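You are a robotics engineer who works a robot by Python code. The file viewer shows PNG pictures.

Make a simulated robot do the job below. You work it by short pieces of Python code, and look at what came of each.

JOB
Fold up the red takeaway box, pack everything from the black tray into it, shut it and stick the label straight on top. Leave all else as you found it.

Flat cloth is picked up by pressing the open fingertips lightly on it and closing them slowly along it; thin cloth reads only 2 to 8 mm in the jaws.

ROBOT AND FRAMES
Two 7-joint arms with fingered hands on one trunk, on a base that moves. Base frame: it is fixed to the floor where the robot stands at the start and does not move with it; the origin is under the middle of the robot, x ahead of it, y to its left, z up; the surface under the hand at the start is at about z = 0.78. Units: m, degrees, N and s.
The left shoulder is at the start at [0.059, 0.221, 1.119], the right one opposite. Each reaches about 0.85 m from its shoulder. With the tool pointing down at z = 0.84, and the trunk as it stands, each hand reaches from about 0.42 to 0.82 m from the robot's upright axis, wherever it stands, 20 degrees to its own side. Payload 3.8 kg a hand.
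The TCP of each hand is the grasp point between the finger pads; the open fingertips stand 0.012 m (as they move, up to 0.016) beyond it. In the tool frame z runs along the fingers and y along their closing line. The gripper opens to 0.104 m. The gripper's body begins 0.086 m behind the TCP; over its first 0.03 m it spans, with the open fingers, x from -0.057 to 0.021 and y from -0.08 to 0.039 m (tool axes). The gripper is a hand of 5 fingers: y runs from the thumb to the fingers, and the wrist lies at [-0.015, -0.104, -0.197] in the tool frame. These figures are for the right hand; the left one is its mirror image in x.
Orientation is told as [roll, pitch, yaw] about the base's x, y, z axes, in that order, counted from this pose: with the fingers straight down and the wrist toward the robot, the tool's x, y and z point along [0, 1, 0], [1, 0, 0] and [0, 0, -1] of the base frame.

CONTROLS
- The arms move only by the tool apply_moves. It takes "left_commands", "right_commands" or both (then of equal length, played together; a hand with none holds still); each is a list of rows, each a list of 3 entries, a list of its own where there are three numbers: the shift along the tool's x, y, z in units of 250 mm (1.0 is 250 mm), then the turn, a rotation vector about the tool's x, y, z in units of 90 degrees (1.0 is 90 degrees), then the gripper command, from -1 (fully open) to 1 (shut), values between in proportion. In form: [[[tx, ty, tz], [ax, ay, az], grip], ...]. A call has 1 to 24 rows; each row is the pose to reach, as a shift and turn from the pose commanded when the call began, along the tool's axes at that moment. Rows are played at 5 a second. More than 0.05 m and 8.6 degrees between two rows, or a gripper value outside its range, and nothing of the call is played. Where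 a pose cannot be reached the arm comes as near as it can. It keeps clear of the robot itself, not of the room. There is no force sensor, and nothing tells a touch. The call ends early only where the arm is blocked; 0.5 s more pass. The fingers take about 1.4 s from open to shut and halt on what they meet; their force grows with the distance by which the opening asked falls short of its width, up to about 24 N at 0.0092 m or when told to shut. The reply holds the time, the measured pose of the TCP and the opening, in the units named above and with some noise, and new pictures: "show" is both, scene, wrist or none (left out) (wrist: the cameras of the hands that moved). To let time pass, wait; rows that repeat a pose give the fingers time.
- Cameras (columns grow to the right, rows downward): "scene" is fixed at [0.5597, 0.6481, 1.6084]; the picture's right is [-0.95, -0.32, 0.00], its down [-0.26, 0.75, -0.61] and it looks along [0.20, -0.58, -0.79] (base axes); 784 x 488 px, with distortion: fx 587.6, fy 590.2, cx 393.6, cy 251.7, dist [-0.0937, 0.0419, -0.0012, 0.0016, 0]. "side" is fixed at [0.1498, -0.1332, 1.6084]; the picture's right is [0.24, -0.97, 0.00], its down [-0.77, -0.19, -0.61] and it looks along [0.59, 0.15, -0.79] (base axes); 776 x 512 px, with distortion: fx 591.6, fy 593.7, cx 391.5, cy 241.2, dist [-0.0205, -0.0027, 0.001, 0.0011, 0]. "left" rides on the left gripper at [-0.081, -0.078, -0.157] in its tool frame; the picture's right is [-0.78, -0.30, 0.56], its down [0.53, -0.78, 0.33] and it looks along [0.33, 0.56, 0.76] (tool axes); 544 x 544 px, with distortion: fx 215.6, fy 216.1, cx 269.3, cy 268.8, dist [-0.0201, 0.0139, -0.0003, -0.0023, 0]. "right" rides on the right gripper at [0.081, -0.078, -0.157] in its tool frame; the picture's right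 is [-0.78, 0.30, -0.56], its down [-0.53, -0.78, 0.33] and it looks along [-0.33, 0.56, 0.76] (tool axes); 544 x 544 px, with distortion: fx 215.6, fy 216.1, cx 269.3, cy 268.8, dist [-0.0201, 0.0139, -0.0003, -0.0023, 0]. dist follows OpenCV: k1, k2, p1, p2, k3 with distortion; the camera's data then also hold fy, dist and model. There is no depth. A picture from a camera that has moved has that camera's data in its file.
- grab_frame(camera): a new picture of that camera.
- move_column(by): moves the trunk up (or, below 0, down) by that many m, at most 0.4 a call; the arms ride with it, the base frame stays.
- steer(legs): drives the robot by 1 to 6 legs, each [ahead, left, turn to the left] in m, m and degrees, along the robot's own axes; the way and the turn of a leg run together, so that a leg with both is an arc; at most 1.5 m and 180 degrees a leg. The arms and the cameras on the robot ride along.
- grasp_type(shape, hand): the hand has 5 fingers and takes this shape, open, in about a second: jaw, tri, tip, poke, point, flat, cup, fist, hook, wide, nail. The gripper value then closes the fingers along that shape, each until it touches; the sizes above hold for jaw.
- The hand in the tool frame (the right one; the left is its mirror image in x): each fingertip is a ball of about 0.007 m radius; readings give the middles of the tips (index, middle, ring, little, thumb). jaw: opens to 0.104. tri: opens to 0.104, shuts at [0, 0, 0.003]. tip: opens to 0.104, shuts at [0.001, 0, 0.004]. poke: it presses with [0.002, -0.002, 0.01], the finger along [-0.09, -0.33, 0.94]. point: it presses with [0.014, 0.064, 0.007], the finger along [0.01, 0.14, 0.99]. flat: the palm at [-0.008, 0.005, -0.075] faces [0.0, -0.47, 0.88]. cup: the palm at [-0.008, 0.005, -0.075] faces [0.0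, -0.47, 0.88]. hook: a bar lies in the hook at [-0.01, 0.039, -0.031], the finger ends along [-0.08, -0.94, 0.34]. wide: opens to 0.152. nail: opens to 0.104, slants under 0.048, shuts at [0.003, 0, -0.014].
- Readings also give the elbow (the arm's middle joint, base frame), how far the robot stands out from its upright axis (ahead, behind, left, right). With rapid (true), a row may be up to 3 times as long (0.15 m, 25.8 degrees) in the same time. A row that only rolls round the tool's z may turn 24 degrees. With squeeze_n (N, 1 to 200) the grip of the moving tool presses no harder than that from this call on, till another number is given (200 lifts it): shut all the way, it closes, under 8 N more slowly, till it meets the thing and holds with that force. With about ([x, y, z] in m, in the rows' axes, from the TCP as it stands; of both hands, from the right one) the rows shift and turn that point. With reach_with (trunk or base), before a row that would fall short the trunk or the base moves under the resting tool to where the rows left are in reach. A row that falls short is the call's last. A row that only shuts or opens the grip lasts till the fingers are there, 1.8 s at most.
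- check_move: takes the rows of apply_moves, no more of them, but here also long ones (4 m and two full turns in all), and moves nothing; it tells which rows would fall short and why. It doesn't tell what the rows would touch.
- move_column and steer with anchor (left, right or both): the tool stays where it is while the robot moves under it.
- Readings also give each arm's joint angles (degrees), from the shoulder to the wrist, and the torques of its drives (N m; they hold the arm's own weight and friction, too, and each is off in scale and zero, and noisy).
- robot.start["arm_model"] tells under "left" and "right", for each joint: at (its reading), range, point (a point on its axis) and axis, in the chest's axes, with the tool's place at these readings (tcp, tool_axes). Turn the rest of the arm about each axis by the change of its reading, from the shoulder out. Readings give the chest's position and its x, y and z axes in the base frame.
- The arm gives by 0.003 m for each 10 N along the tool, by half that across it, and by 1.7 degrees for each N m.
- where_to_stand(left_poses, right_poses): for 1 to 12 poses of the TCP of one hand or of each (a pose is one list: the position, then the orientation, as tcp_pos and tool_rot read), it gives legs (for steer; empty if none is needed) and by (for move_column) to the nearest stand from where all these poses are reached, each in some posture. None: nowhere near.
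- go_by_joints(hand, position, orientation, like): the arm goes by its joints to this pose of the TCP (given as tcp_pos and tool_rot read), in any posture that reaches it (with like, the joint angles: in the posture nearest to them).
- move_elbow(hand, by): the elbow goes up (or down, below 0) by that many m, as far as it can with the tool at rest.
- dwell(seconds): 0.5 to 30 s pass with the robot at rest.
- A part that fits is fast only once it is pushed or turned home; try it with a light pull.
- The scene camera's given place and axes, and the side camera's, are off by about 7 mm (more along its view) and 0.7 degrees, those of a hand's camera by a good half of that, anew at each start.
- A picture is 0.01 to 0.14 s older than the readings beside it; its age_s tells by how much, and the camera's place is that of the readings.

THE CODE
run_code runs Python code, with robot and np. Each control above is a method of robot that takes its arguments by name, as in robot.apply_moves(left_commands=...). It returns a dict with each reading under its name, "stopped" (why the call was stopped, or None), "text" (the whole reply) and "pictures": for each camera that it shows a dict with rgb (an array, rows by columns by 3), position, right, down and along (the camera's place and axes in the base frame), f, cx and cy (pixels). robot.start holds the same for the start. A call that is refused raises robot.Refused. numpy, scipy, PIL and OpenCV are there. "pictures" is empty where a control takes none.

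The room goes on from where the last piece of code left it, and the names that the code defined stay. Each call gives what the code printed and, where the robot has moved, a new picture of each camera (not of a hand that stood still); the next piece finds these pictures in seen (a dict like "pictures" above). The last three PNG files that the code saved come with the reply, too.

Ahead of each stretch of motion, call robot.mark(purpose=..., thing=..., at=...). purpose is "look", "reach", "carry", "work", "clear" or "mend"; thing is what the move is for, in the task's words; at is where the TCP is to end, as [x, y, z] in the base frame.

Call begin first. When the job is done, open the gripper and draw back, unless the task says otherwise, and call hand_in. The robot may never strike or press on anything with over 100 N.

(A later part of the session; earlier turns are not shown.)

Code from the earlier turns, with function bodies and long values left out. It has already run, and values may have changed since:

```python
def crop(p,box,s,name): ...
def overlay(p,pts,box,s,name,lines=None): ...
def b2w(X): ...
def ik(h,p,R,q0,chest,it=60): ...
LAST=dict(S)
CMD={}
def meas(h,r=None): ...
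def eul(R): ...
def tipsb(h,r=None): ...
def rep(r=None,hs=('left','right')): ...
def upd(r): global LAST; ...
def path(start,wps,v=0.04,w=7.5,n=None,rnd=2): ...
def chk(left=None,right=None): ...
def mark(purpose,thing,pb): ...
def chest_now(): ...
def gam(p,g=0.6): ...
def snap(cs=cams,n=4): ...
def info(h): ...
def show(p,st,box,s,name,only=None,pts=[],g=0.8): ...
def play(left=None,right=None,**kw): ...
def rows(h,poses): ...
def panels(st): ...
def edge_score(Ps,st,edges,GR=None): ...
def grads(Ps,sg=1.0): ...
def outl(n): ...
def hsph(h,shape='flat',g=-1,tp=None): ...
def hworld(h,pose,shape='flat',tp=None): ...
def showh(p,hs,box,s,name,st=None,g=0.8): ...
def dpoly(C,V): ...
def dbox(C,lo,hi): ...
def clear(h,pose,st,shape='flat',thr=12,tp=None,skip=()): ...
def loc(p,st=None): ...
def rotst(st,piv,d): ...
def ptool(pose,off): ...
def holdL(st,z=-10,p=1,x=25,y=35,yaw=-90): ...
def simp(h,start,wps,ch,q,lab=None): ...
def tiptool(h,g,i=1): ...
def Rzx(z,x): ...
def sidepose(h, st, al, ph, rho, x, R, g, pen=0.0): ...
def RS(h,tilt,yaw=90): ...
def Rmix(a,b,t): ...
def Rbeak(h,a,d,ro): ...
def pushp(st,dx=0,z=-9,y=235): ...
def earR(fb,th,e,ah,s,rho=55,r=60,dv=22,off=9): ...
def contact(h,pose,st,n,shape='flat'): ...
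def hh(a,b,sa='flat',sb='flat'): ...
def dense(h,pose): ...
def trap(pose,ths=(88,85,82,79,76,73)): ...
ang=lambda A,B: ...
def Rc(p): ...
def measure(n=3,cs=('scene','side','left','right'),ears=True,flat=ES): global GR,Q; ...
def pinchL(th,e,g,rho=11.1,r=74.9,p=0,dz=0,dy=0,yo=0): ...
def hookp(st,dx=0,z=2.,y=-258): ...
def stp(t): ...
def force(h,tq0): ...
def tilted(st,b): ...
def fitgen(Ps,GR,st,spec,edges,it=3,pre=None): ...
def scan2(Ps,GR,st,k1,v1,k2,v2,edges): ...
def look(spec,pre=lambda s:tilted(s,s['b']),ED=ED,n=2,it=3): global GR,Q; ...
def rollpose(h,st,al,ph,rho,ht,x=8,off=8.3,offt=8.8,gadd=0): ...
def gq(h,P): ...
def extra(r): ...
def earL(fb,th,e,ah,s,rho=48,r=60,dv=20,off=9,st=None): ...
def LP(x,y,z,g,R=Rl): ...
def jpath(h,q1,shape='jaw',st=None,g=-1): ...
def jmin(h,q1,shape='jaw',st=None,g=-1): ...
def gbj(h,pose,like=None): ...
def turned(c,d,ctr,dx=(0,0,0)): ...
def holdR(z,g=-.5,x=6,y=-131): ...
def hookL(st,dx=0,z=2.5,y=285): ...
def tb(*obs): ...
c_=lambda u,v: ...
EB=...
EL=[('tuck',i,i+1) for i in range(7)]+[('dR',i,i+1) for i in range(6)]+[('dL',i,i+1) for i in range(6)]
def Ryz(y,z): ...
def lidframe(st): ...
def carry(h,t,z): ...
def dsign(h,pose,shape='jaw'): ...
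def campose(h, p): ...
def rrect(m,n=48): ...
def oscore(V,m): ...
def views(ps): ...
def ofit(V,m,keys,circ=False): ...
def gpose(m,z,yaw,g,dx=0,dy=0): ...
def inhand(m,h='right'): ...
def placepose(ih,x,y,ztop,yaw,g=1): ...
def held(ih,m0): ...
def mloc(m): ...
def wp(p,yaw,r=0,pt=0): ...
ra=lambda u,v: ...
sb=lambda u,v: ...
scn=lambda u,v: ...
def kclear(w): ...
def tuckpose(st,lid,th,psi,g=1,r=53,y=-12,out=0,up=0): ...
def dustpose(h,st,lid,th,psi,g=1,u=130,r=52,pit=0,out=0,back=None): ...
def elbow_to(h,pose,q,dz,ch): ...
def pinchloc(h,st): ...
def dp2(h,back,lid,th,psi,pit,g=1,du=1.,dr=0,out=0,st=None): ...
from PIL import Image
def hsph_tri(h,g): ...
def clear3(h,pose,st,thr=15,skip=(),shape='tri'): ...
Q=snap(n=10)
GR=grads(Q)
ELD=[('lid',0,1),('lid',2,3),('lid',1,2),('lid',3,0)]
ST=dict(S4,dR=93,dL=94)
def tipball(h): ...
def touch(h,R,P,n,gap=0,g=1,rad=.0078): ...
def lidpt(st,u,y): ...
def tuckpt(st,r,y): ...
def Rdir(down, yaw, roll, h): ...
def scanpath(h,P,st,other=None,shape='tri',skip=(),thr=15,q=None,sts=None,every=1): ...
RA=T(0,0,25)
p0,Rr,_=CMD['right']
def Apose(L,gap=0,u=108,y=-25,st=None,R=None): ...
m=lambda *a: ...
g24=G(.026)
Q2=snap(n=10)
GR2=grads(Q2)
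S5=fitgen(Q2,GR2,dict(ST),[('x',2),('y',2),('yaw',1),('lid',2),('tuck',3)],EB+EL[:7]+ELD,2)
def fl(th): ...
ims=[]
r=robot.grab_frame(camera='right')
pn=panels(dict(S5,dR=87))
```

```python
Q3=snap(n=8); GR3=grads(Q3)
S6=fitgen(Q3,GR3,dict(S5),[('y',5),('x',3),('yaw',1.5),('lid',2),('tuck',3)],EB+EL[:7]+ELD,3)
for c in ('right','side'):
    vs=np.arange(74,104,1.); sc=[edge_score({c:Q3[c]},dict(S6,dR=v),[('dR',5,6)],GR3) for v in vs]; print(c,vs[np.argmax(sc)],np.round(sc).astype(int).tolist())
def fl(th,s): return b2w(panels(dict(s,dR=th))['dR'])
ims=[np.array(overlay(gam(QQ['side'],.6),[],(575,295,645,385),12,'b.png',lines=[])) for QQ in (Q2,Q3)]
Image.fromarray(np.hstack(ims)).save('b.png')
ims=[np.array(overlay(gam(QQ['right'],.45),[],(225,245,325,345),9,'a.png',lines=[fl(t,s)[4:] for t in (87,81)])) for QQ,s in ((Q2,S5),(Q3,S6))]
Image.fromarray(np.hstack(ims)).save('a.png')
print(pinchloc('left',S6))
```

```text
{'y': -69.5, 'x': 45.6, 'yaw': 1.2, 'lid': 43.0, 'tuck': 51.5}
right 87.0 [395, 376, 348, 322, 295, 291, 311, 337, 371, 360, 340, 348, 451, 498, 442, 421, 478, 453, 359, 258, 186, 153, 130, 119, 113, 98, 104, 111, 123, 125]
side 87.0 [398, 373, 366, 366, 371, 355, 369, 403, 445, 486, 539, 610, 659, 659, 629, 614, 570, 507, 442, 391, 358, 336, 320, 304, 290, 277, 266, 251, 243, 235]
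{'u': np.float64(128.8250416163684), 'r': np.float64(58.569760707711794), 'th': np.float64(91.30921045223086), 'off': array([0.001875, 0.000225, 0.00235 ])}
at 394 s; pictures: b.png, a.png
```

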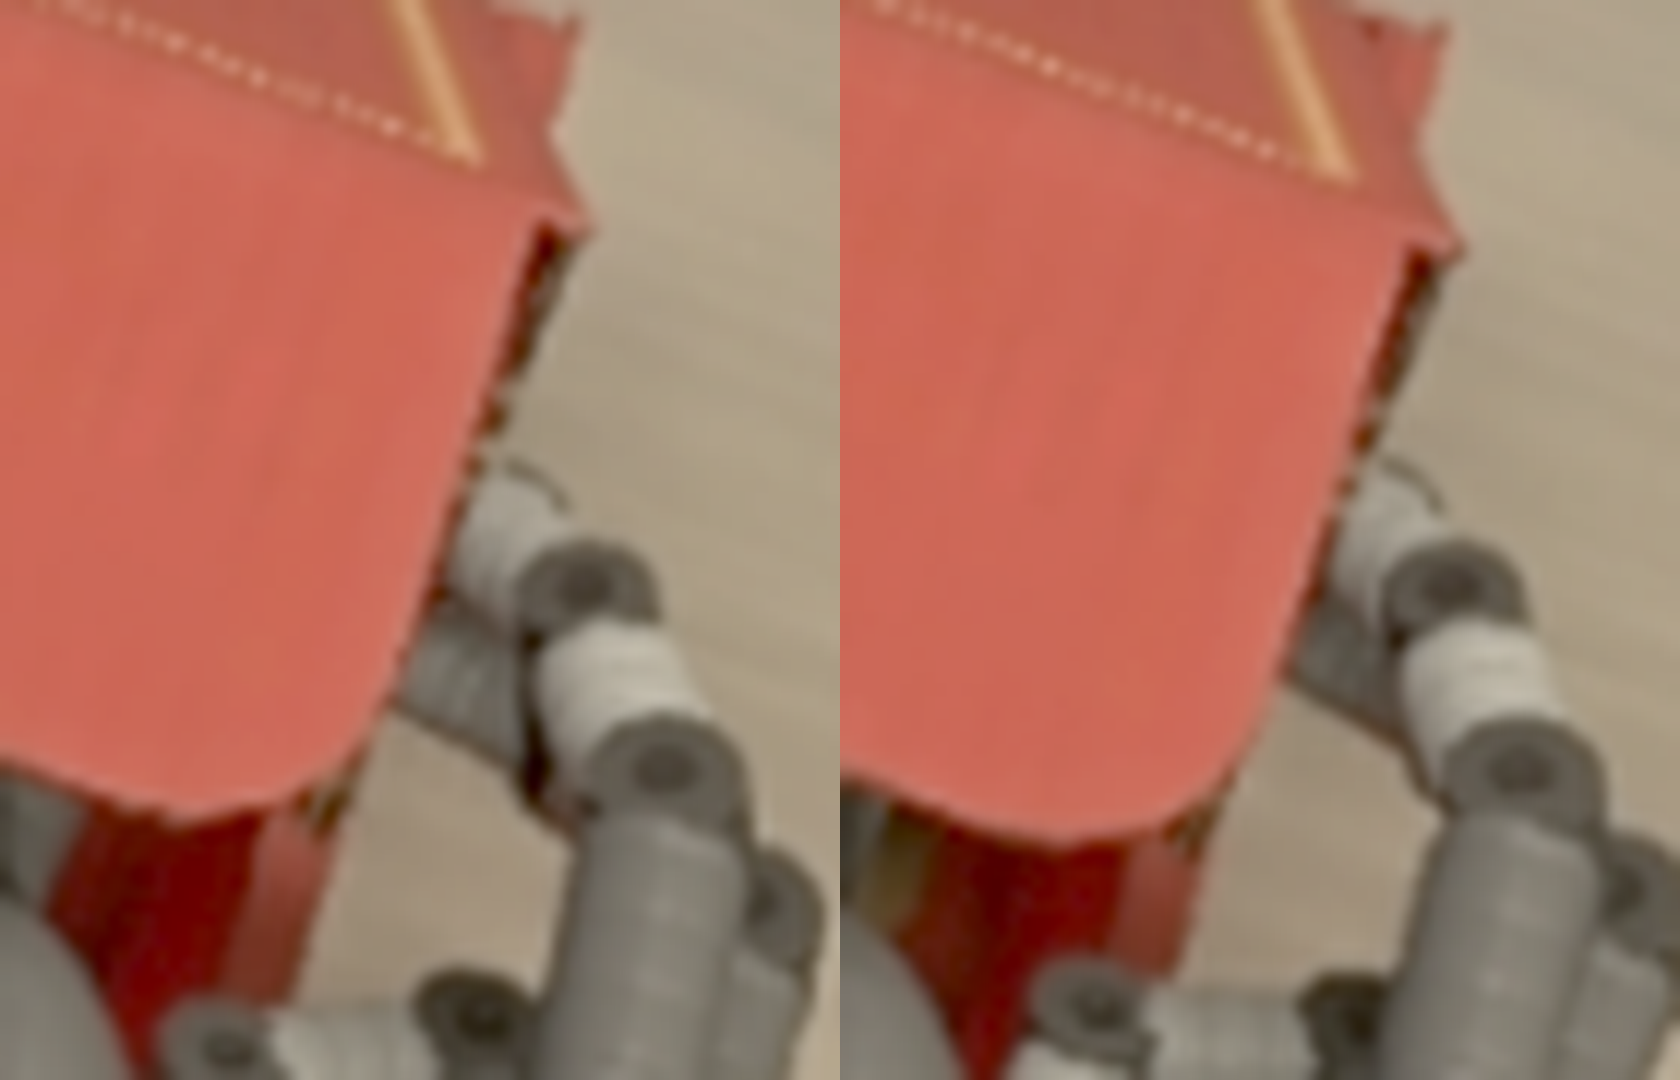

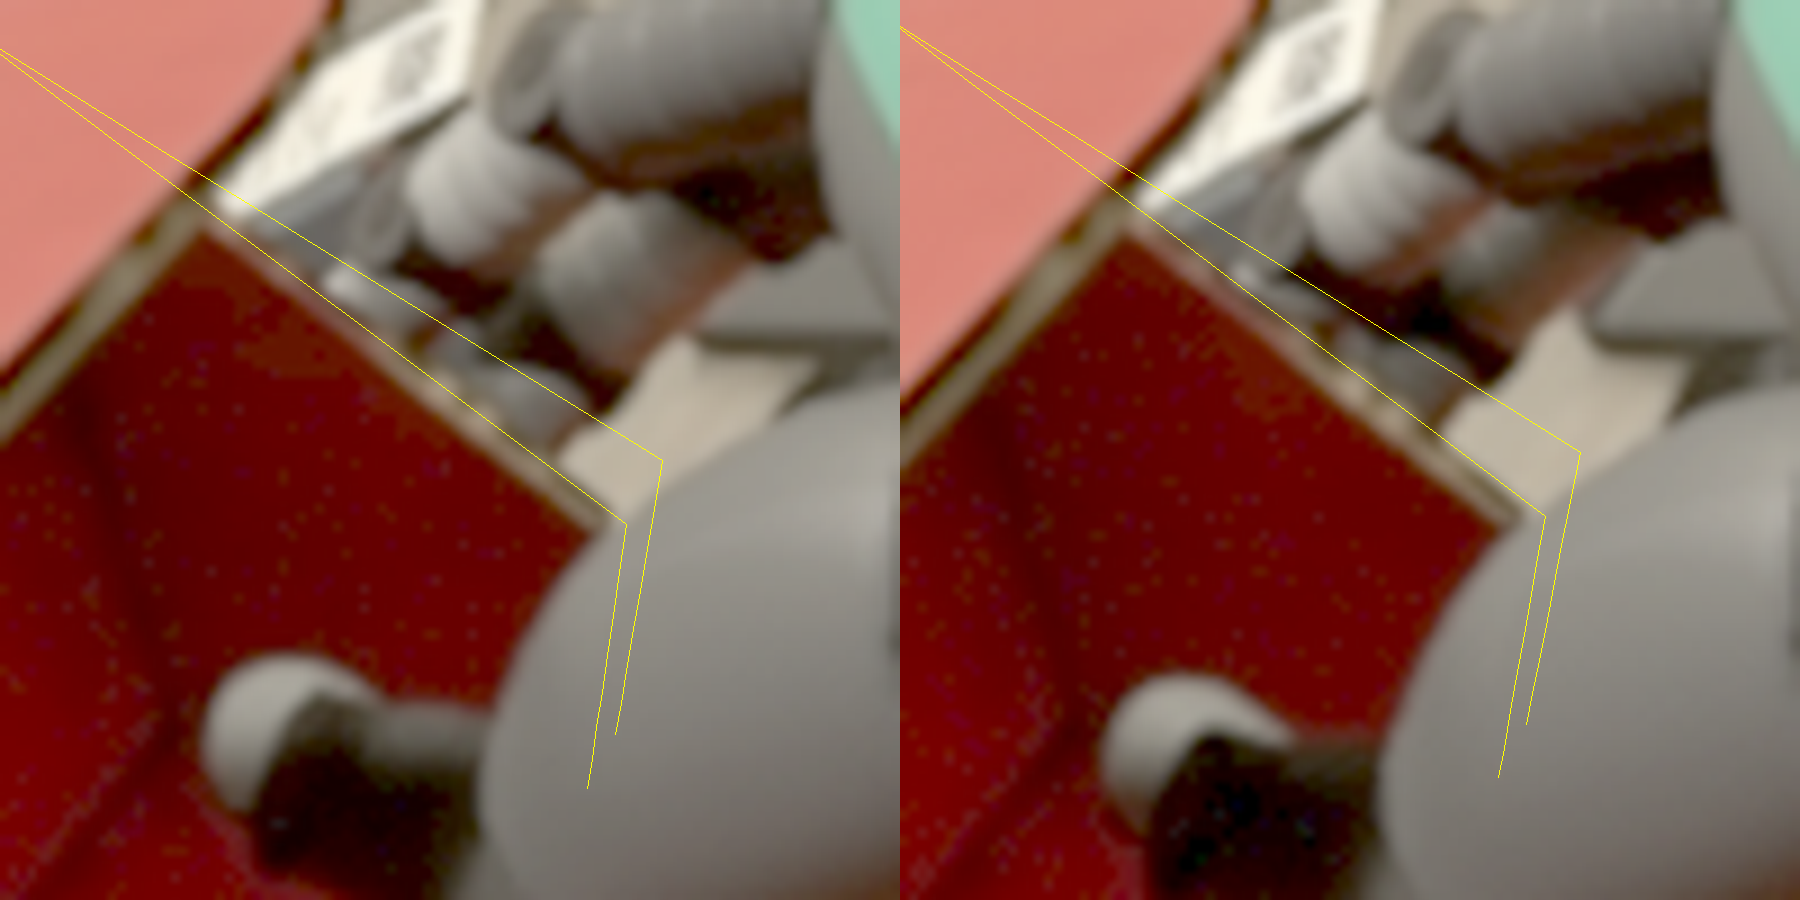

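```python
ST=dict(S6,dR=87,dL=91)
c0=CMD['right']
WR=[(m(-32,-201,928),Rr,g24),(m(-32,-240,945),Rr,g24),(m(0,-254,1015),Rmix(Rr,RA,.06),1),(m(62,-218,1060),Rmix(Rr,RA,.42),1),(m(92,-142,1040),Rmix(Rr,RA,.82),1),(Apose(43,25)[0]+m(0,0,10),RA,1),Apose(43,8)]
PR=[(m(-6,-195,924),Rr,g24)]; PR+=path(PR[0],WR,v=.033,w=7.8); PR=gq('right',PR)
qq=scanpath('right',PR,ST,CMD['left'],skip=('eFR',),thr=15,every=2)
mark('reach','lid of the red takeaway box',PR[-1][0])
play(right=PR)
Q=snap(n=6); GR=grads(Q)
S7=fitgen(Q,GR,dict(ST),[('y',5),('x',3),('yaw',1.5),('lid',2),('tuck',3),('dR',3),('dL',3)],EB+EL+ELD,3)
show(Q['scene'],S7,(380,20,680,270),4,'a.png',g=.7); show(Q['side'],S7,(340,170,690,450),3.5,'b.png',g=.7); info('right')
```

```text
0 [  -6 -195  924] [ 16  24 -51 124 -66 -83 145] e0 hh 48 {'dR': 'index 3'}
2 [ -29 -235  948] [ 12  32 -47 135 -62 -84 143] e0 hh 94 {}
4 [  -4 -249 1002] [ 18  36 -39 140 -46 -82 129] e0 hh 140 {}
6 [  23 -241 1032] [ 27  39 -33 141 -24 -78 113] e0 hh 172 {}
8 [  45 -227 1046] [ 38  42 -31 137  -4 -76  98] e0 hh 197 {}
10 [  62 -209 1053] [ 48  42 -33 131  13 -76  84] e0 hh 212 {}
12 [  74 -187 1052] [ 59  40 -37 123  27 -77  69] e0 hh 215 {}
14 [  84 -161 1044] [ 67  35 -41 114  37 -80  56] e0 hh 212 {}
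16 [  90 -134 1028] [ 75  29 -46 103  44 -83  43] e0 hh 202 {}
18 [  88 -100  990] [ 78  22 -53  93  48 -85  32] e0 hh 164 {}
19 [ 76 -94 963] [ 76  22 -55  94  48 -85  32] e0 hh 143 {'lid': 'thumb 8'}
left p [  1.8  51.4 918. ] rpy [-78.7 -12.7  76.6] err [-1.9 -2.1  2.4] [-0.2  0.2  0.3] gap 0.0 tri q [6, 22, -39, 126, -68, -73, 144]
right p [ 73.3 -93.4 959.9] rpy [-0.2  0.  25.1] err [-2.8  0.3 -2.7] [-0.2 -0.1  0.1] gap 0.0001 tri q [76, 22, -55, 95, 48, -85, 32]
{'y': -75.6, 'x': 44.6, 'yaw': 1.2, 'lid': 42.7, 'tuck': 51.0, 'dR': 85.4, 'dL': 88.5}
right tips_tool [[8.9, 2.6, 3.9], [-8.4, -2.4, 1.1], [-24.9, -4.1, -65.1], [-37.2, -5.2, -71.0], [1.3, -0.8, 0.4]] 
   tips [[71.9, -84.3, 956.0], [74.7, -102.0, 958.8], [80.1, -117.5, 1025.1], [84.3, -129.1, 1031.0], [72.0, -92.6, 959.5]] 
   tq [15.15, -1.1, 7.16, 2.66, -0.31, 0.56, -0.05]
at 399 s; pictures: scene, right, left, side, a.png, b.png
```

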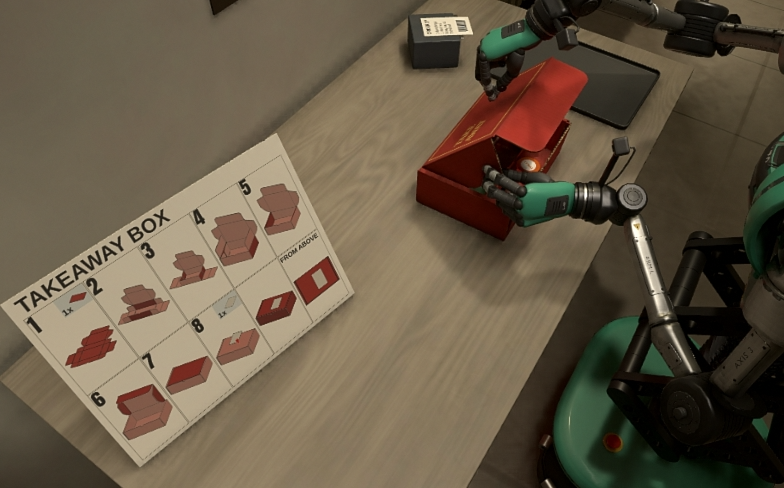

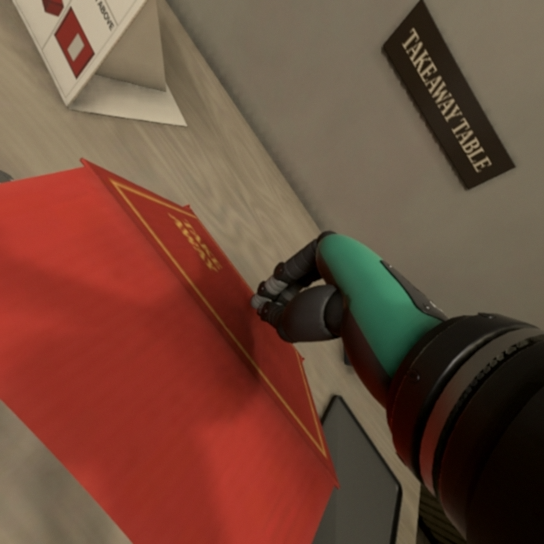

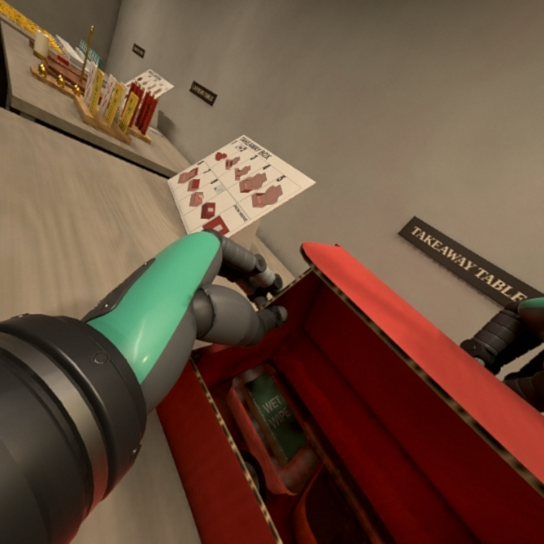

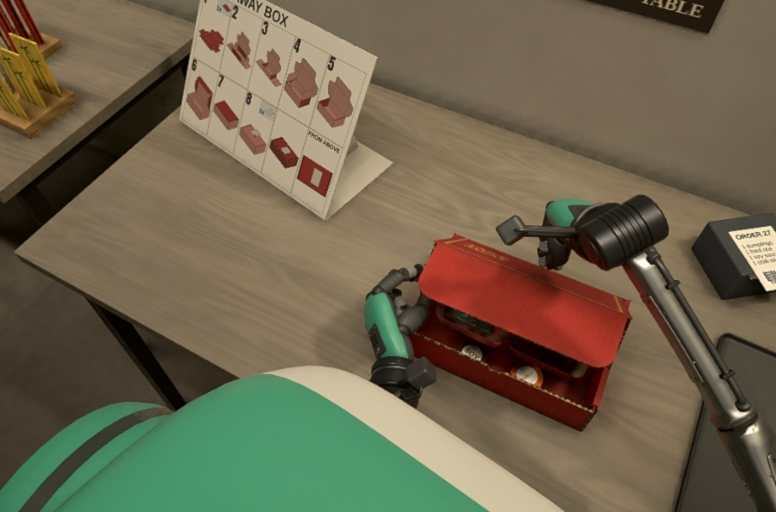

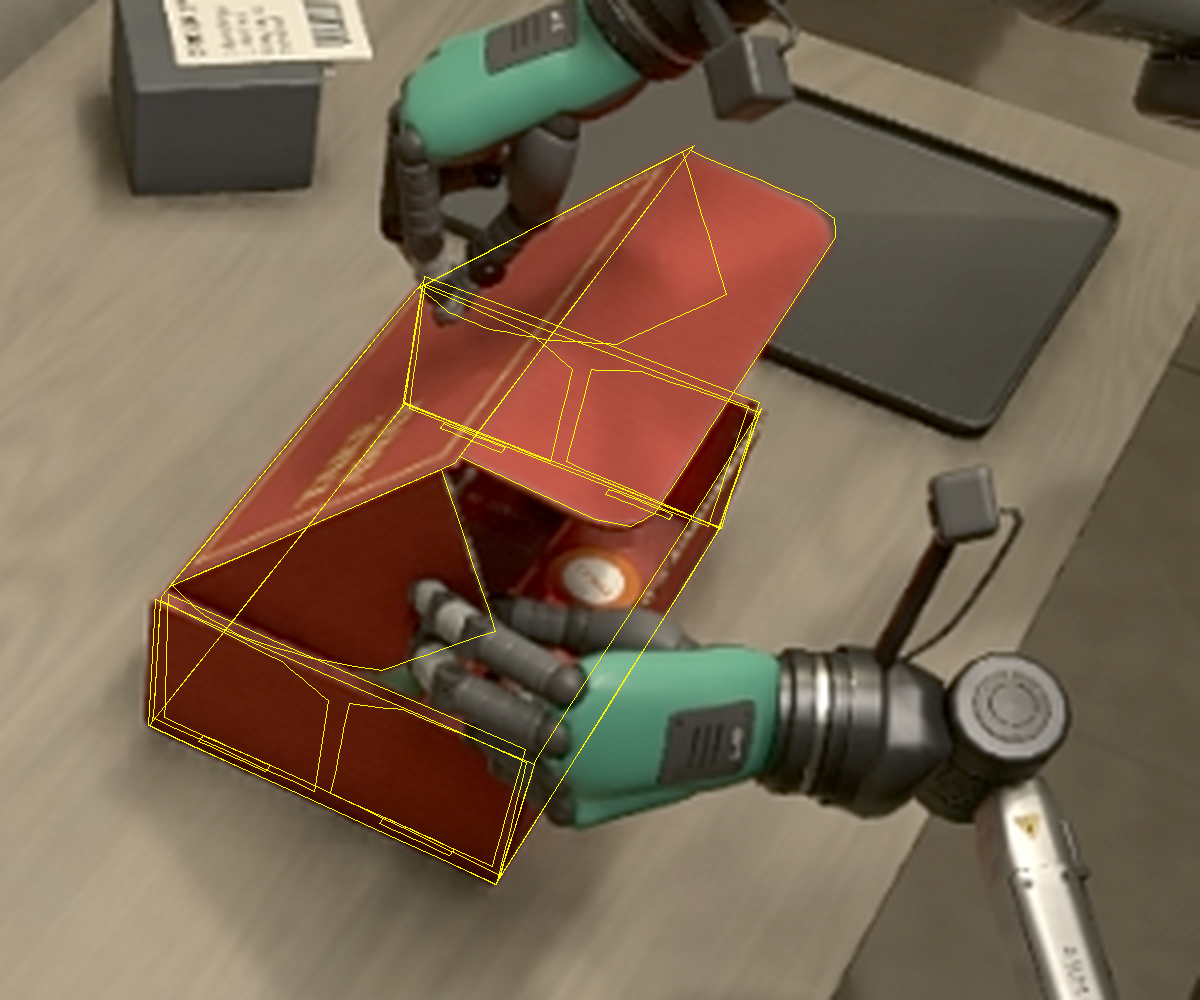

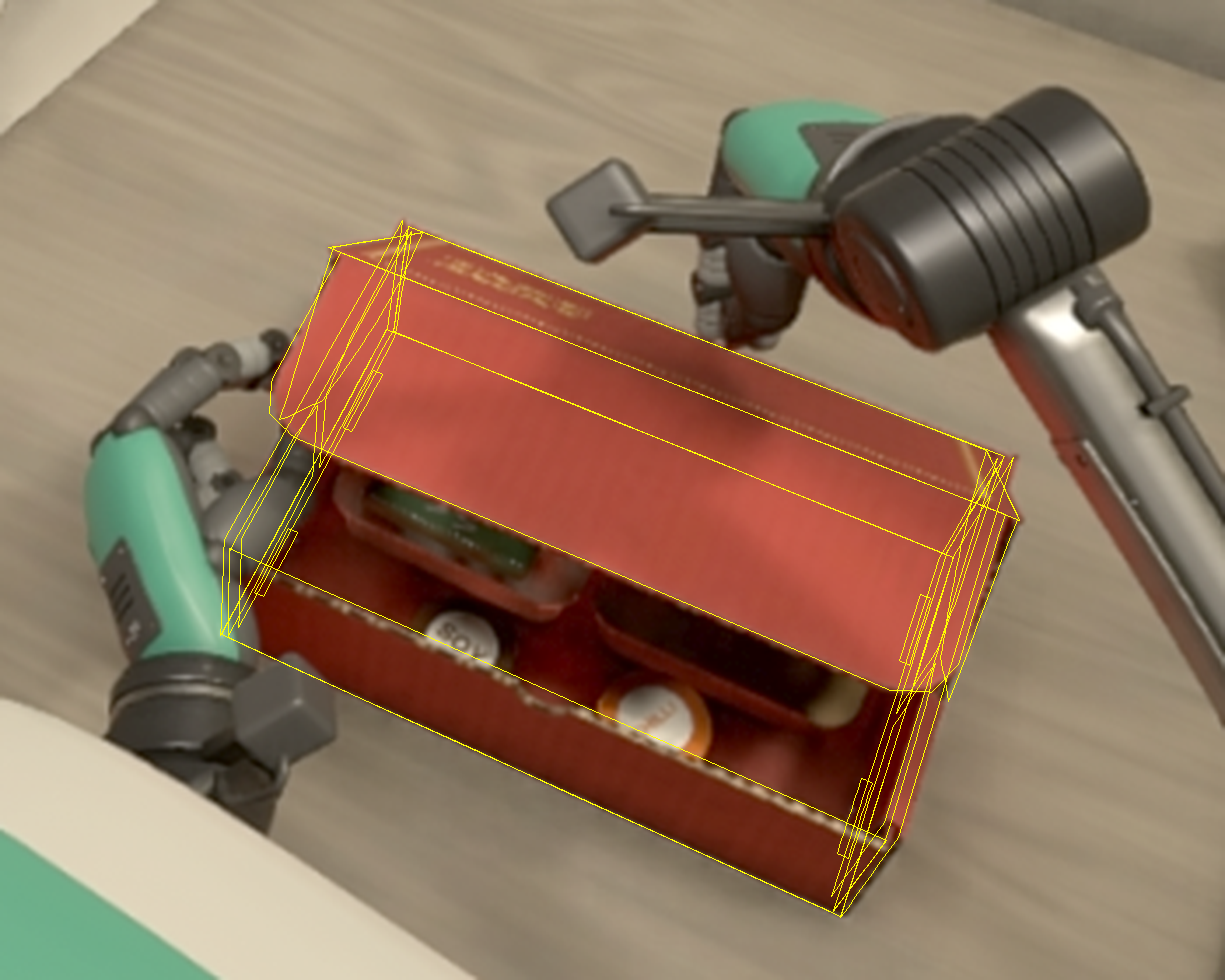

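```python
ST=dict(S7,dR=86.5,dL=88)
def tipball(h):
    sg=-1 if h=='left' else 1
    return np.array([[sg*8.9,2.6,4.5],[-sg*8.4,-2.4,2],[sg*1.3,-1.5,1.5]])/1000
print('gap to lid',np.round(dpoly(tipsb('right'),panels(ST)['lid'])*1000-8.25,1), clear3('right',(*meas('right'),1),ST,25))
qL=np.array(LAST['left_joint angles']); ch=chest_now()
for dn,yw,rl in ((30,0,55),(35,0,50),(30,-5,70),(25,-10,80),(35,5,40),(30,5,30)):
    R=Rdir(dn,yw,rl,'left'); out=[]
    q=qL.copy(); cur=CMD['left']
    for L,Tk in ((54,52),(57,85),(62,112),(69,105)):
        s=dict(ST,lid=L,tuck=Tk); p=touch('left',R,*tuckpt(s,50 if L<69 else 44,45))
        for pp in path(cur,[p],v=.03,w=6): q,e,pts=ik('left',np.array(pp[0]),pp[1],q,ch)
        a=Apose(L)
        cur=p; out.append('%s %s e%.0f %s wr %s hh %d'%(np.round(p[0]*1000),np.round(q).astype(int),e*1000,clear3('left',p,s,14,skip=('dL','dR','eFL','lid')),np.round(pts[5],2),hh(p,a,'jaw','jaw')))
    print((dn,yw,rl),np.round(eul(R)),*out,sep='\n    ')
```

```text
gap to lid [ 8.2 12.  60.9 67.9 10.6] {'lid': 'thumb 4', 'tuck': 'thumb 23'}
(30, 0, 55)
    [-55. -30.  71.]
    [-66. -32. 969.] [ 12   4 -56 130 -79 -93  98] e0 {'tuck': 'middle 2'} wr [-0.27 -0.11  1.01] hh 82
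    [-58. -32. 928.] [ 10   7 -55 125 -78 -91 106] e0 {'tuck': 'middle -1'} wr [-0.26 -0.11  0.96] hh 100
    [-46. -32. 900.] [ 10   9 -54 121 -77 -89 111] e0 {'tuck': 'index 1'} wr [-0.25 -0.11  0.94] hh 94
    [-54. -32. 886.] [  9  10 -55 120 -79 -89 114] e0 {'front': 'middle 7', 'tuck': 'index 1'} wr [-0.26 -0.11  0.92] hh 96
(35, 0, 50)
    [-48. -32.  64.]
    [-66. -32. 969.] [ 14   5 -55 132 -75 -94  90] e0 {'tuck': 'thumb 1'} wr [-0.27 -0.1   1.02] hh 74
    [-58. -32. 929.] [ 12   8 -55 128 -74 -91  97] e0 {'tuck': 'middle 0'} wr [-0.26 -0.1   0.98] hh 94
    [-47. -32. 900.] [ 11   9 -54 123 -73 -89 103] e0 {'tuck': 'index 1'} wr [-0.25 -0.1   0.95] hh 93
    [-55. -32. 886.] [ 10  11 -55 123 -74 -89 105] e0 {'front': 'thumb 8', 'tuck': 'index 1'} wr [-0.26 -0.1   0.93] hh 95
(30, -5, 70)
    [-58. -17.  75.]
    [-66. -32. 969.] [ 11   1 -54 131 -75 -96 105] e0 {'tuck': 'middle -0'} wr [-0.27 -0.11  1.02] hh 88
    [-58. -32. 928.] [  9   4 -53 127 -74 -93 113] e0 {'tuck': 'middle -2'} wr [-0.26 -0.11  0.98] hh 102
    [-46. -32. 900.] [  9   5 -52 123 -73 -91 118] e0 {'tuck': 'index 1'} wr [-0.25 -0.11  0.96] hh 95
    [-55. -32. 886.] [  7   7 -52 122 -74 -90 121] e0 {'front': 'middle 5', 'tuck': 'index 1'} wr [-0.26 -0.11  0.94] hh 97
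(25, -10, 80)
    [-65.  -9.  76.]
    [-67. -32. 970.] [  9   2 -53 133 -73 -93 115] e0 {'tuck': 'middle -2'} wr [-0.27 -0.1   1.02] hh 99
    [-58. -32. 928.] [  7   5 -52 129 -72 -90 123] e0 {'tuck': 'middle -3'} wr [-0.27 -0.1   0.98] hh 101
    [-46. -32. 899.] [  7   7 -50 124 -71 -87 128] e0 {'tuck': 'index 1'} wr [-0.25 -0.1   0.95] hh 94
    [-54. -32. 885.] [  5   8 -51 124 -72 -87 131] e0 {'front': 'middle 3', 'tuck': 'index 1'} wr [-0.26 -0.1   0.94] hh 96
(35, 5, 40)
    [-43. -39.  61.]
    [-66. -32. 968.] [ 14   6 -57 131 -77 -93  84] e0 {'tuck': 'thumb 0'} wr [-0.27 -0.11  1.01] hh 70
    [-58. -32. 929.] [ 12   9 -56 126 -77 -91  92] e0 {'tuck': 'thumb 1'} wr [-0.27 -0.11  0.97] hh 91
    [-47. -32. 900.] [ 12  10 -55 122 -76 -89  97] e0 {'tuck': 'index 1'} wr [-0.25 -0.11  0.94] hh 92
    [-55. -32. 886.] [ 11  11 -56 121 -77 -89 100] e0 {'front': 'thumb 7', 'tuck': 'index 1'} wr [-0.26 -0.11  0.93] hh 94
(30, 5, 30)
    [-41. -49.  54.]
    [-66. -32. 968.] [ 13  13 -58 132 -80 -86  84] e0 {'tuck': 'thumb -1'} wr [-0.28 -0.09  0.98] hh 71
    [-58. -32. 929.] [ 12  15 -57 127 -80 -85  92] e0 {'tuck': 'thumb 0'} wr [-0.27 -0.09  0.94] hh 95
    [-46. -32. 900.] [ 12  16 -57 122 -80 -83  97] e0 {'tuck': 'index 1'} wr [-0.26 -0.09  0.91] hh 91
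    [-54. -32. 886.] [ 10  17 -58 121 -81 -84  99] e0 {'front': 'thumb 6', 'tuck': 'index 1'} wr [-0.27 -0.09  0.9 ] hh 93
at 399 s; pictures: none, as the robot has not moved
```

```python
RB=Rdir(33,0,50,'left'); pl,Rl,_=CMD['left']
def Bpose(L,Tk,r=50,gap=0,y=45,st=None): return touch('left',RB,*tuckpt(dict(st or ST,lid=L,tuck=Tk),r,y),gap)
UA=112
PA=[Apose(43,4,UA,-16),Apose(43.5,2,UA,-16)]
PA+= [PA[-1]]*3+[Apose(l,2,UA,-16) for l in (44,45,46.5,48,49)]
l0=(m(3,54,917.5),Rl,g24)
PLf=[CMD['left']]*2+[l0]*3+path(l0,[(m(-14,58,919),Rl,g24),(m(-38,63,922),Rl,g24),(m(-64,74,940),Rmix(Rl,RB,.15),1)],n=5)
PLf=gq('left',PLf)
sts=[dict(ST,lid=l) for l in (43,43.5,43.5,43.5,43.5,44,45,46.5,48,49)]
scanpath('left',PLf,ST,PA,skip=('eFL',),thr=15,sts=sts); print([round(p[2],2) for p in PLf])
print([np.round(p[0]*1000).tolist() for p in PA])
```

```text
0 [  4  54 916] [  6  22 -38 125 -68 -72 144] e0 hh 137 {'dL': 'index -3', 'oL': 'little 15'}
1 [  4  54 916] [  6  22 -38 125 -68 -72 144] e0 hh 135 {'dL': 'index -3', 'oL': 'little 15'}
2 [  3  54 918] [  6  22 -38 125 -68 -72 144] e0 hh 128 {'dL': 'thumb 10'}
3 [  3  54 918] [  6  22 -38 125 -68 -72 144] e0 hh 128 {'dL': 'thumb 10'}
4 [  3  54 918] [  6  22 -38 125 -68 -72 144] e0 hh 128 {'dL': 'thumb 10'}
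5 [-12  57 919] [  4  23 -39 128 -69 -73 144] e0 hh 137 {'dL': 'thumb 7'}
6 [-26  61 921] [  1  25 -39 131 -70 -74 145] e0 hh 146 {'dL': 'thumb 5'}
7 [-40  64 925] [ -1  26 -39 134 -70 -75 144] e0 hh 157 {'dL': 'thumb 12'}
8 [-52  69 932] [ -2  28 -39 137 -70 -76 140] e0 hh 161 {}
9 [-64  74 940] [ -4  29 -39 140 -70 -77 137] e0 hh 164 {}
[np.float64(1.0), np.float64(1.0), 0.5, 0.5, 0.5, 0.5, 0.5, np.float64(0.58), np.float64(0.78), np.float64(1.0)]
[[69.0, -91.0, 959.0], [67.0, -92.0, 957.0], [67.0, -92.0, 957.0], [67.0, -92.0, 957.0], [67.0, -92.0, 957.0], [66.0, -92.0, 956.0], [65.0, -92.0, 955.0], [63.0, -92.0, 953.0], [61.0, -92.0, 951.0], [59.0, -92.0, 950.0]]
at 399 s; pictures: none, as the robot has not moved
```

```python
l0=(m(3,53.5,917.5),Rl,g24)
PLf=[l0]*3+[(m(-12,54,918.5),Rl,g24),(m(-28,55,920),Rl,g24),(m(-43,59,924),Rl,g24),(m(-55,66,931),Rmix(Rl,RB,.06),g24),(m(-64,72,941),Rmix(Rl,RB,.15),.75)]
PA1=[Apose(43,4,UA,-16),Apose(43.5,1.5,UA,-16)]
PA2=[PA1[-1]]*3+[Apose(l,1.5,UA,-16) for l in (44,45,46.5,48,49)]
scanpath('left',PLf,ST,PA2,skip=('eFL',),thr=15,sts=sts[2:])
mark('work','lid of the red takeaway box',PA2[-1][0])
play(left=[CMD['left']]*2+PLf,right=PA1+PA2)
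Q=snap(n=6); GR=grads(Q)
S8=fitgen(Q,GR,dict(ST,lid=48.5),[('lid',4),('y',4),('x',4),('yaw',1.5),('tuck',3),('dR',3),('dL',3),('back',2)],EB+EL+ELD,3)
show(Q['scene'],S8,(380,20,680,270),4,'a.png',g=.7); show(Q['side'],S8,(340,170,690,450),3.5,'b.png',g=.7); info('right')
print('gap to lid',np.round(dpoly(tipsb('right'),panels(S8)['lid'])*1000-8.25,1))
```

```text
0 [  3  54 918] [  6  22 -38 125 -68 -72 144] e0 hh 127 {'dL': 'index 10'}
1 [  3  54 918] [  6  22 -38 125 -68 -72 144] e0 hh 127 {'dL': 'index 10'}
2 [  3  54 918] [  6  22 -38 125 -68 -72 144] e0 hh 127 {'dL': 'index 10'}
3 [-12  54 918] [  4  23 -39 128 -69 -73 144] e0 hh 134 {'dL': 'thumb 10'}
4 [-28  55 920] [  2  24 -40 130 -71 -74 144] e0 hh 143 {'dL': 'thumb 10'}
5 [-43  59 924] [ -1  26 -40 133 -72 -75 144] e0 hh 153 {}
6 [-55  66 931] [ -3  28 -40 137 -71 -76 142] e0 hh 164 {}
7 [-64  72 941] [ -4  29 -39 140 -70 -77 137] e0 hh 163 {}
left p [-65.8  70.6 943.3] rpy [-74.7 -16.1  75.8] err [-1.8 -1.4  2.3] [-0.   0.3  0.4] gap 0.0178 tri q [-4, 28, -39, 141, -70, -78, 136]
right p [ 58.7 -90.3 950.1] rpy [-0.2  0.1 25.1] err [-0.1  1.4  0.8] [-0.2  0.   0.1] gap 0.0001 tri q [74, 23, -56, 99, 46, -85, 34]
{'lid': 46.5, 'y': -75.6, 'x': 43.3, 'yaw': 1.3, 'tuck': 51.1, 'dR': 84.9, 'dL': 87.8, 'back': 90.5}
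right tips_tool [[8.2, 4.8, 4.8], [-9.0, -1.8, 2.2], [-25.1, -5.8, -59.6], [-37.1, -8.9, -66.0], [0.8, 0.0, 0.9]] 
   tips [[59.5, -80.8, 945.3], [60.9, -99.2, 947.9], [64.1, -115.2, 1009.8], [66.4, -127.4, 1016.2], [58.3, -89.6, 949.2]] 
   tq [12.47, -1.24, 5.72, 2.98, 0.17, 0.21, 0.07]
gap to lid [ 0.2  2.8 50.  56.1  2.2]
at 401 s; pictures: scene, right, left, side, a.png, b.png
```

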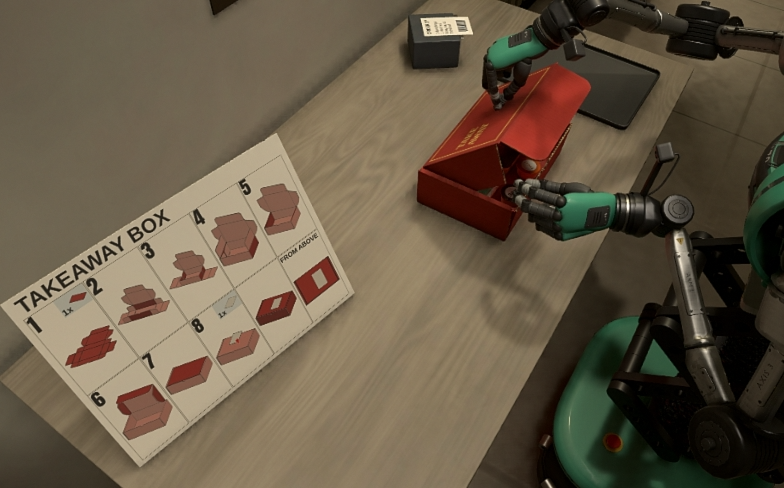

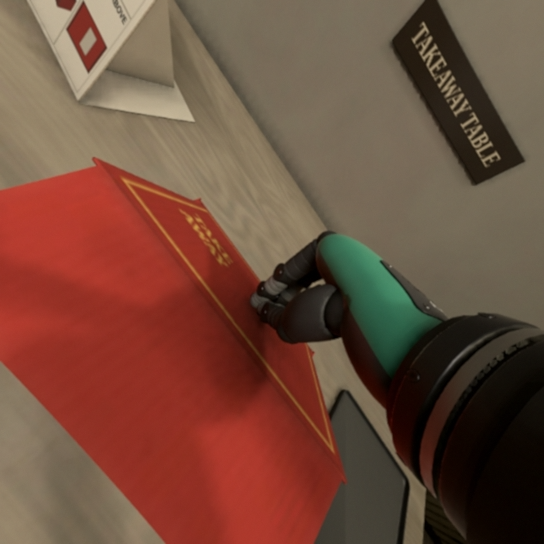

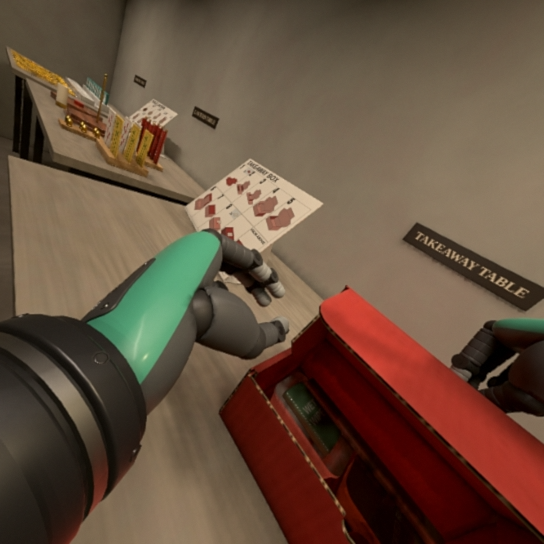

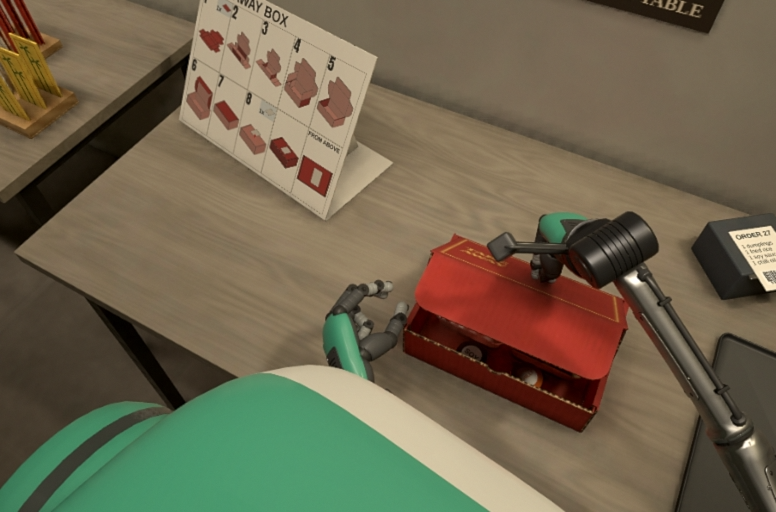

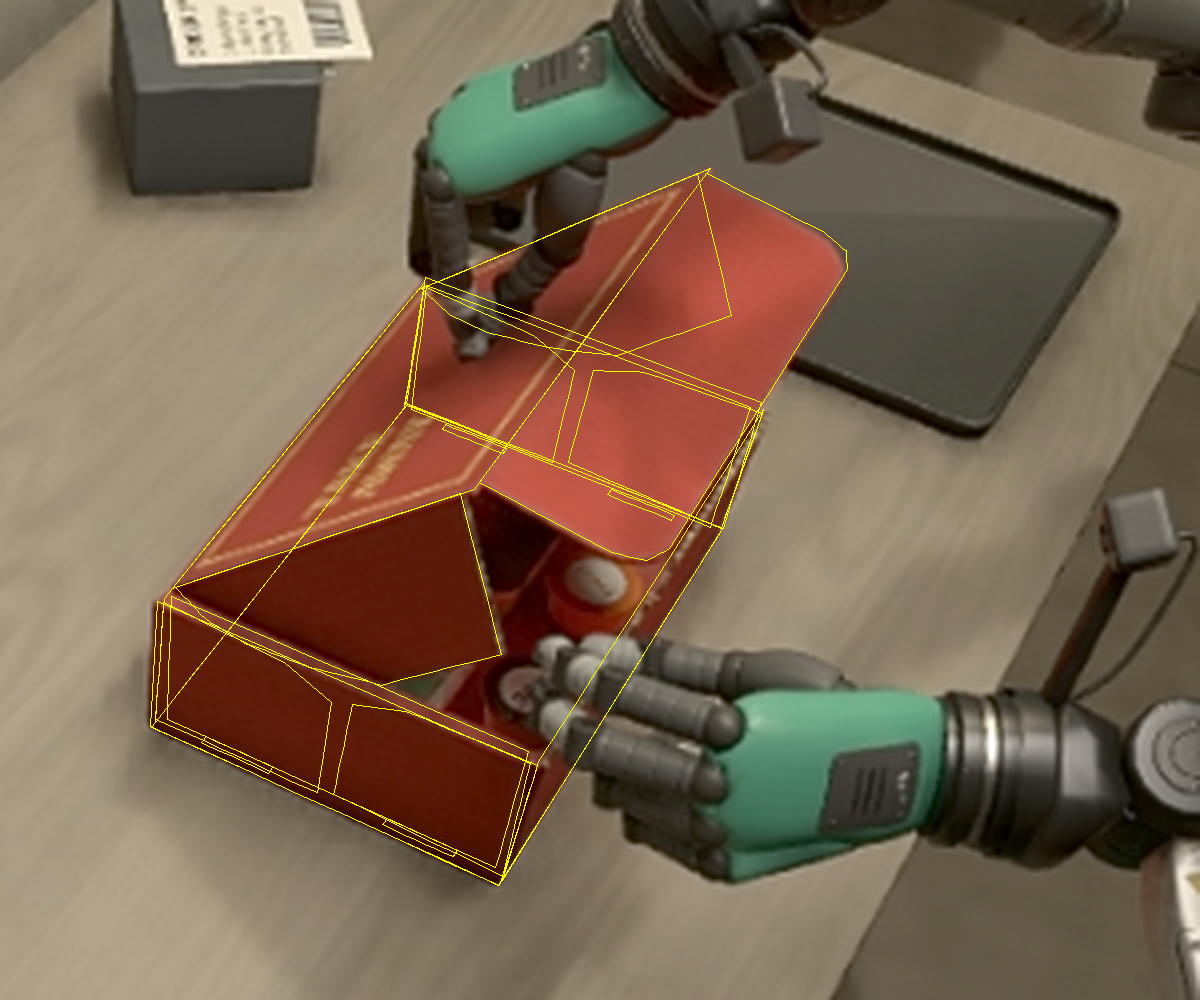

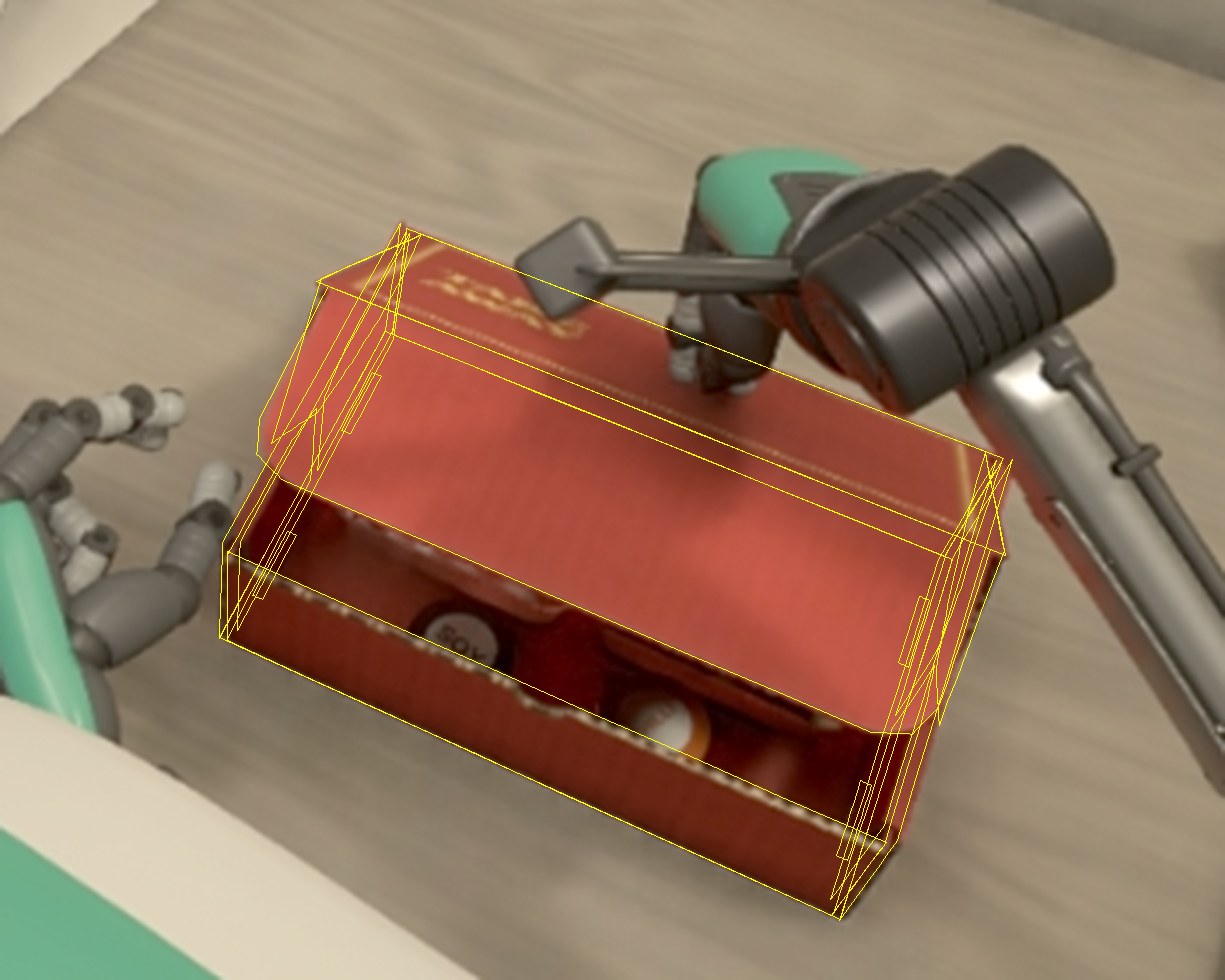

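```python
ST=dict(S8,dR=87,dL=88)
WL=[(m(-52,74,975),Rmix(Rl,RB,.3),1),(m(-45,35,1008),Rmix(Rl,RB,.6),1),(m(-58,-18,1000),Rmix(Rl,RB,.92),1),Bpose(54,51,50,8)]
PLf=path(CMD['left'],WL,n=9); PLf=[(p,R,1) for p,R,g in PLf]
Ls=[48,49.5,51,52.5,54,55,55,55,55]; PA=[Apose(l,0,UA-3,-15) for l in Ls]
sts=[dict(ST,lid=l-1.5) for l in Ls]
scanpath('left',PLf,ST,PA,skip=('eFL',),thr=25,sts=sts); print(np.round(CMD['right'][0]*1000),[np.round(p[0]*1000).tolist() for p in PA])
r=chk(PLf,PA)
```

```text
0 [-58  73 959] [ -2  25 -38 141 -69 -77 129] e4 hh 148 {'tuck': 'thumb 19'}
1 [-52  68 976] [ -1  19 -37 141 -69 -76 120] e8 hh 130 {'tuck': 'thumb 5'}
2 [-49  57 989] [  1  13 -38 141 -70 -75 111] e8 hh 115 {'tuck': 'thumb 6'}
3 [-47  43 999] [  2   8 -39 141 -71 -76 102] e5 hh 100 {'tuck': 'middle 17'}
4 [ -48   27 1004] [  4   5 -42 141 -71 -78  96] e0 hh 85 {'tuck': 'middle 24'}
5 [ -51   10 1004] [  6   3 -45 139 -74 -80  92] e0 hh 75 {}
6 [ -56   -8 1000] [  7   1 -48 137 -77 -83  89] e0 hh 63 {}
7 [-62 -23 992] [  7   0 -51 134 -79 -84  88] e0 hh 58 {'tuck': 'thumb 20'}
8 [-70 -32 978] [  6   0 -53 132 -82 -85  89] e0 hh 65 {'tuck': 'thumb 8'}
[ 59. -92. 949.] [[60.0, -91.0, 947.0], [58.0, -91.0, 946.0], [56.0, -91.0, 943.0], [54.0, -91.0, 941.0], [52.0, -91.0, 939.0], [51.0, -91.0, 938.0], [51.0, -91.0, 938.0], [51.0, -91.0, 938.0], [51.0, -91.0, 938.0]]
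every row is in reach
left fingertips at the last pose, as now bent (base frame): [[0.539, -0.134, 0.989], [0.536, -0.121, 0.979], [0.471, -0.112, 0.99], [0.463, -0.104, 0.985], [0.521, -0.148, 0.969]]
right fingertips at the last pose, as now bent (base frame): [[0.634, -0.213, 0.933], [0.63, -0.231, 0.936], [0.629, -0.248, 0.998], [0.629, -0.26, 1.004], [0.63, -0.221, 0.938]]
at 401 s; pictures: scene, side
```

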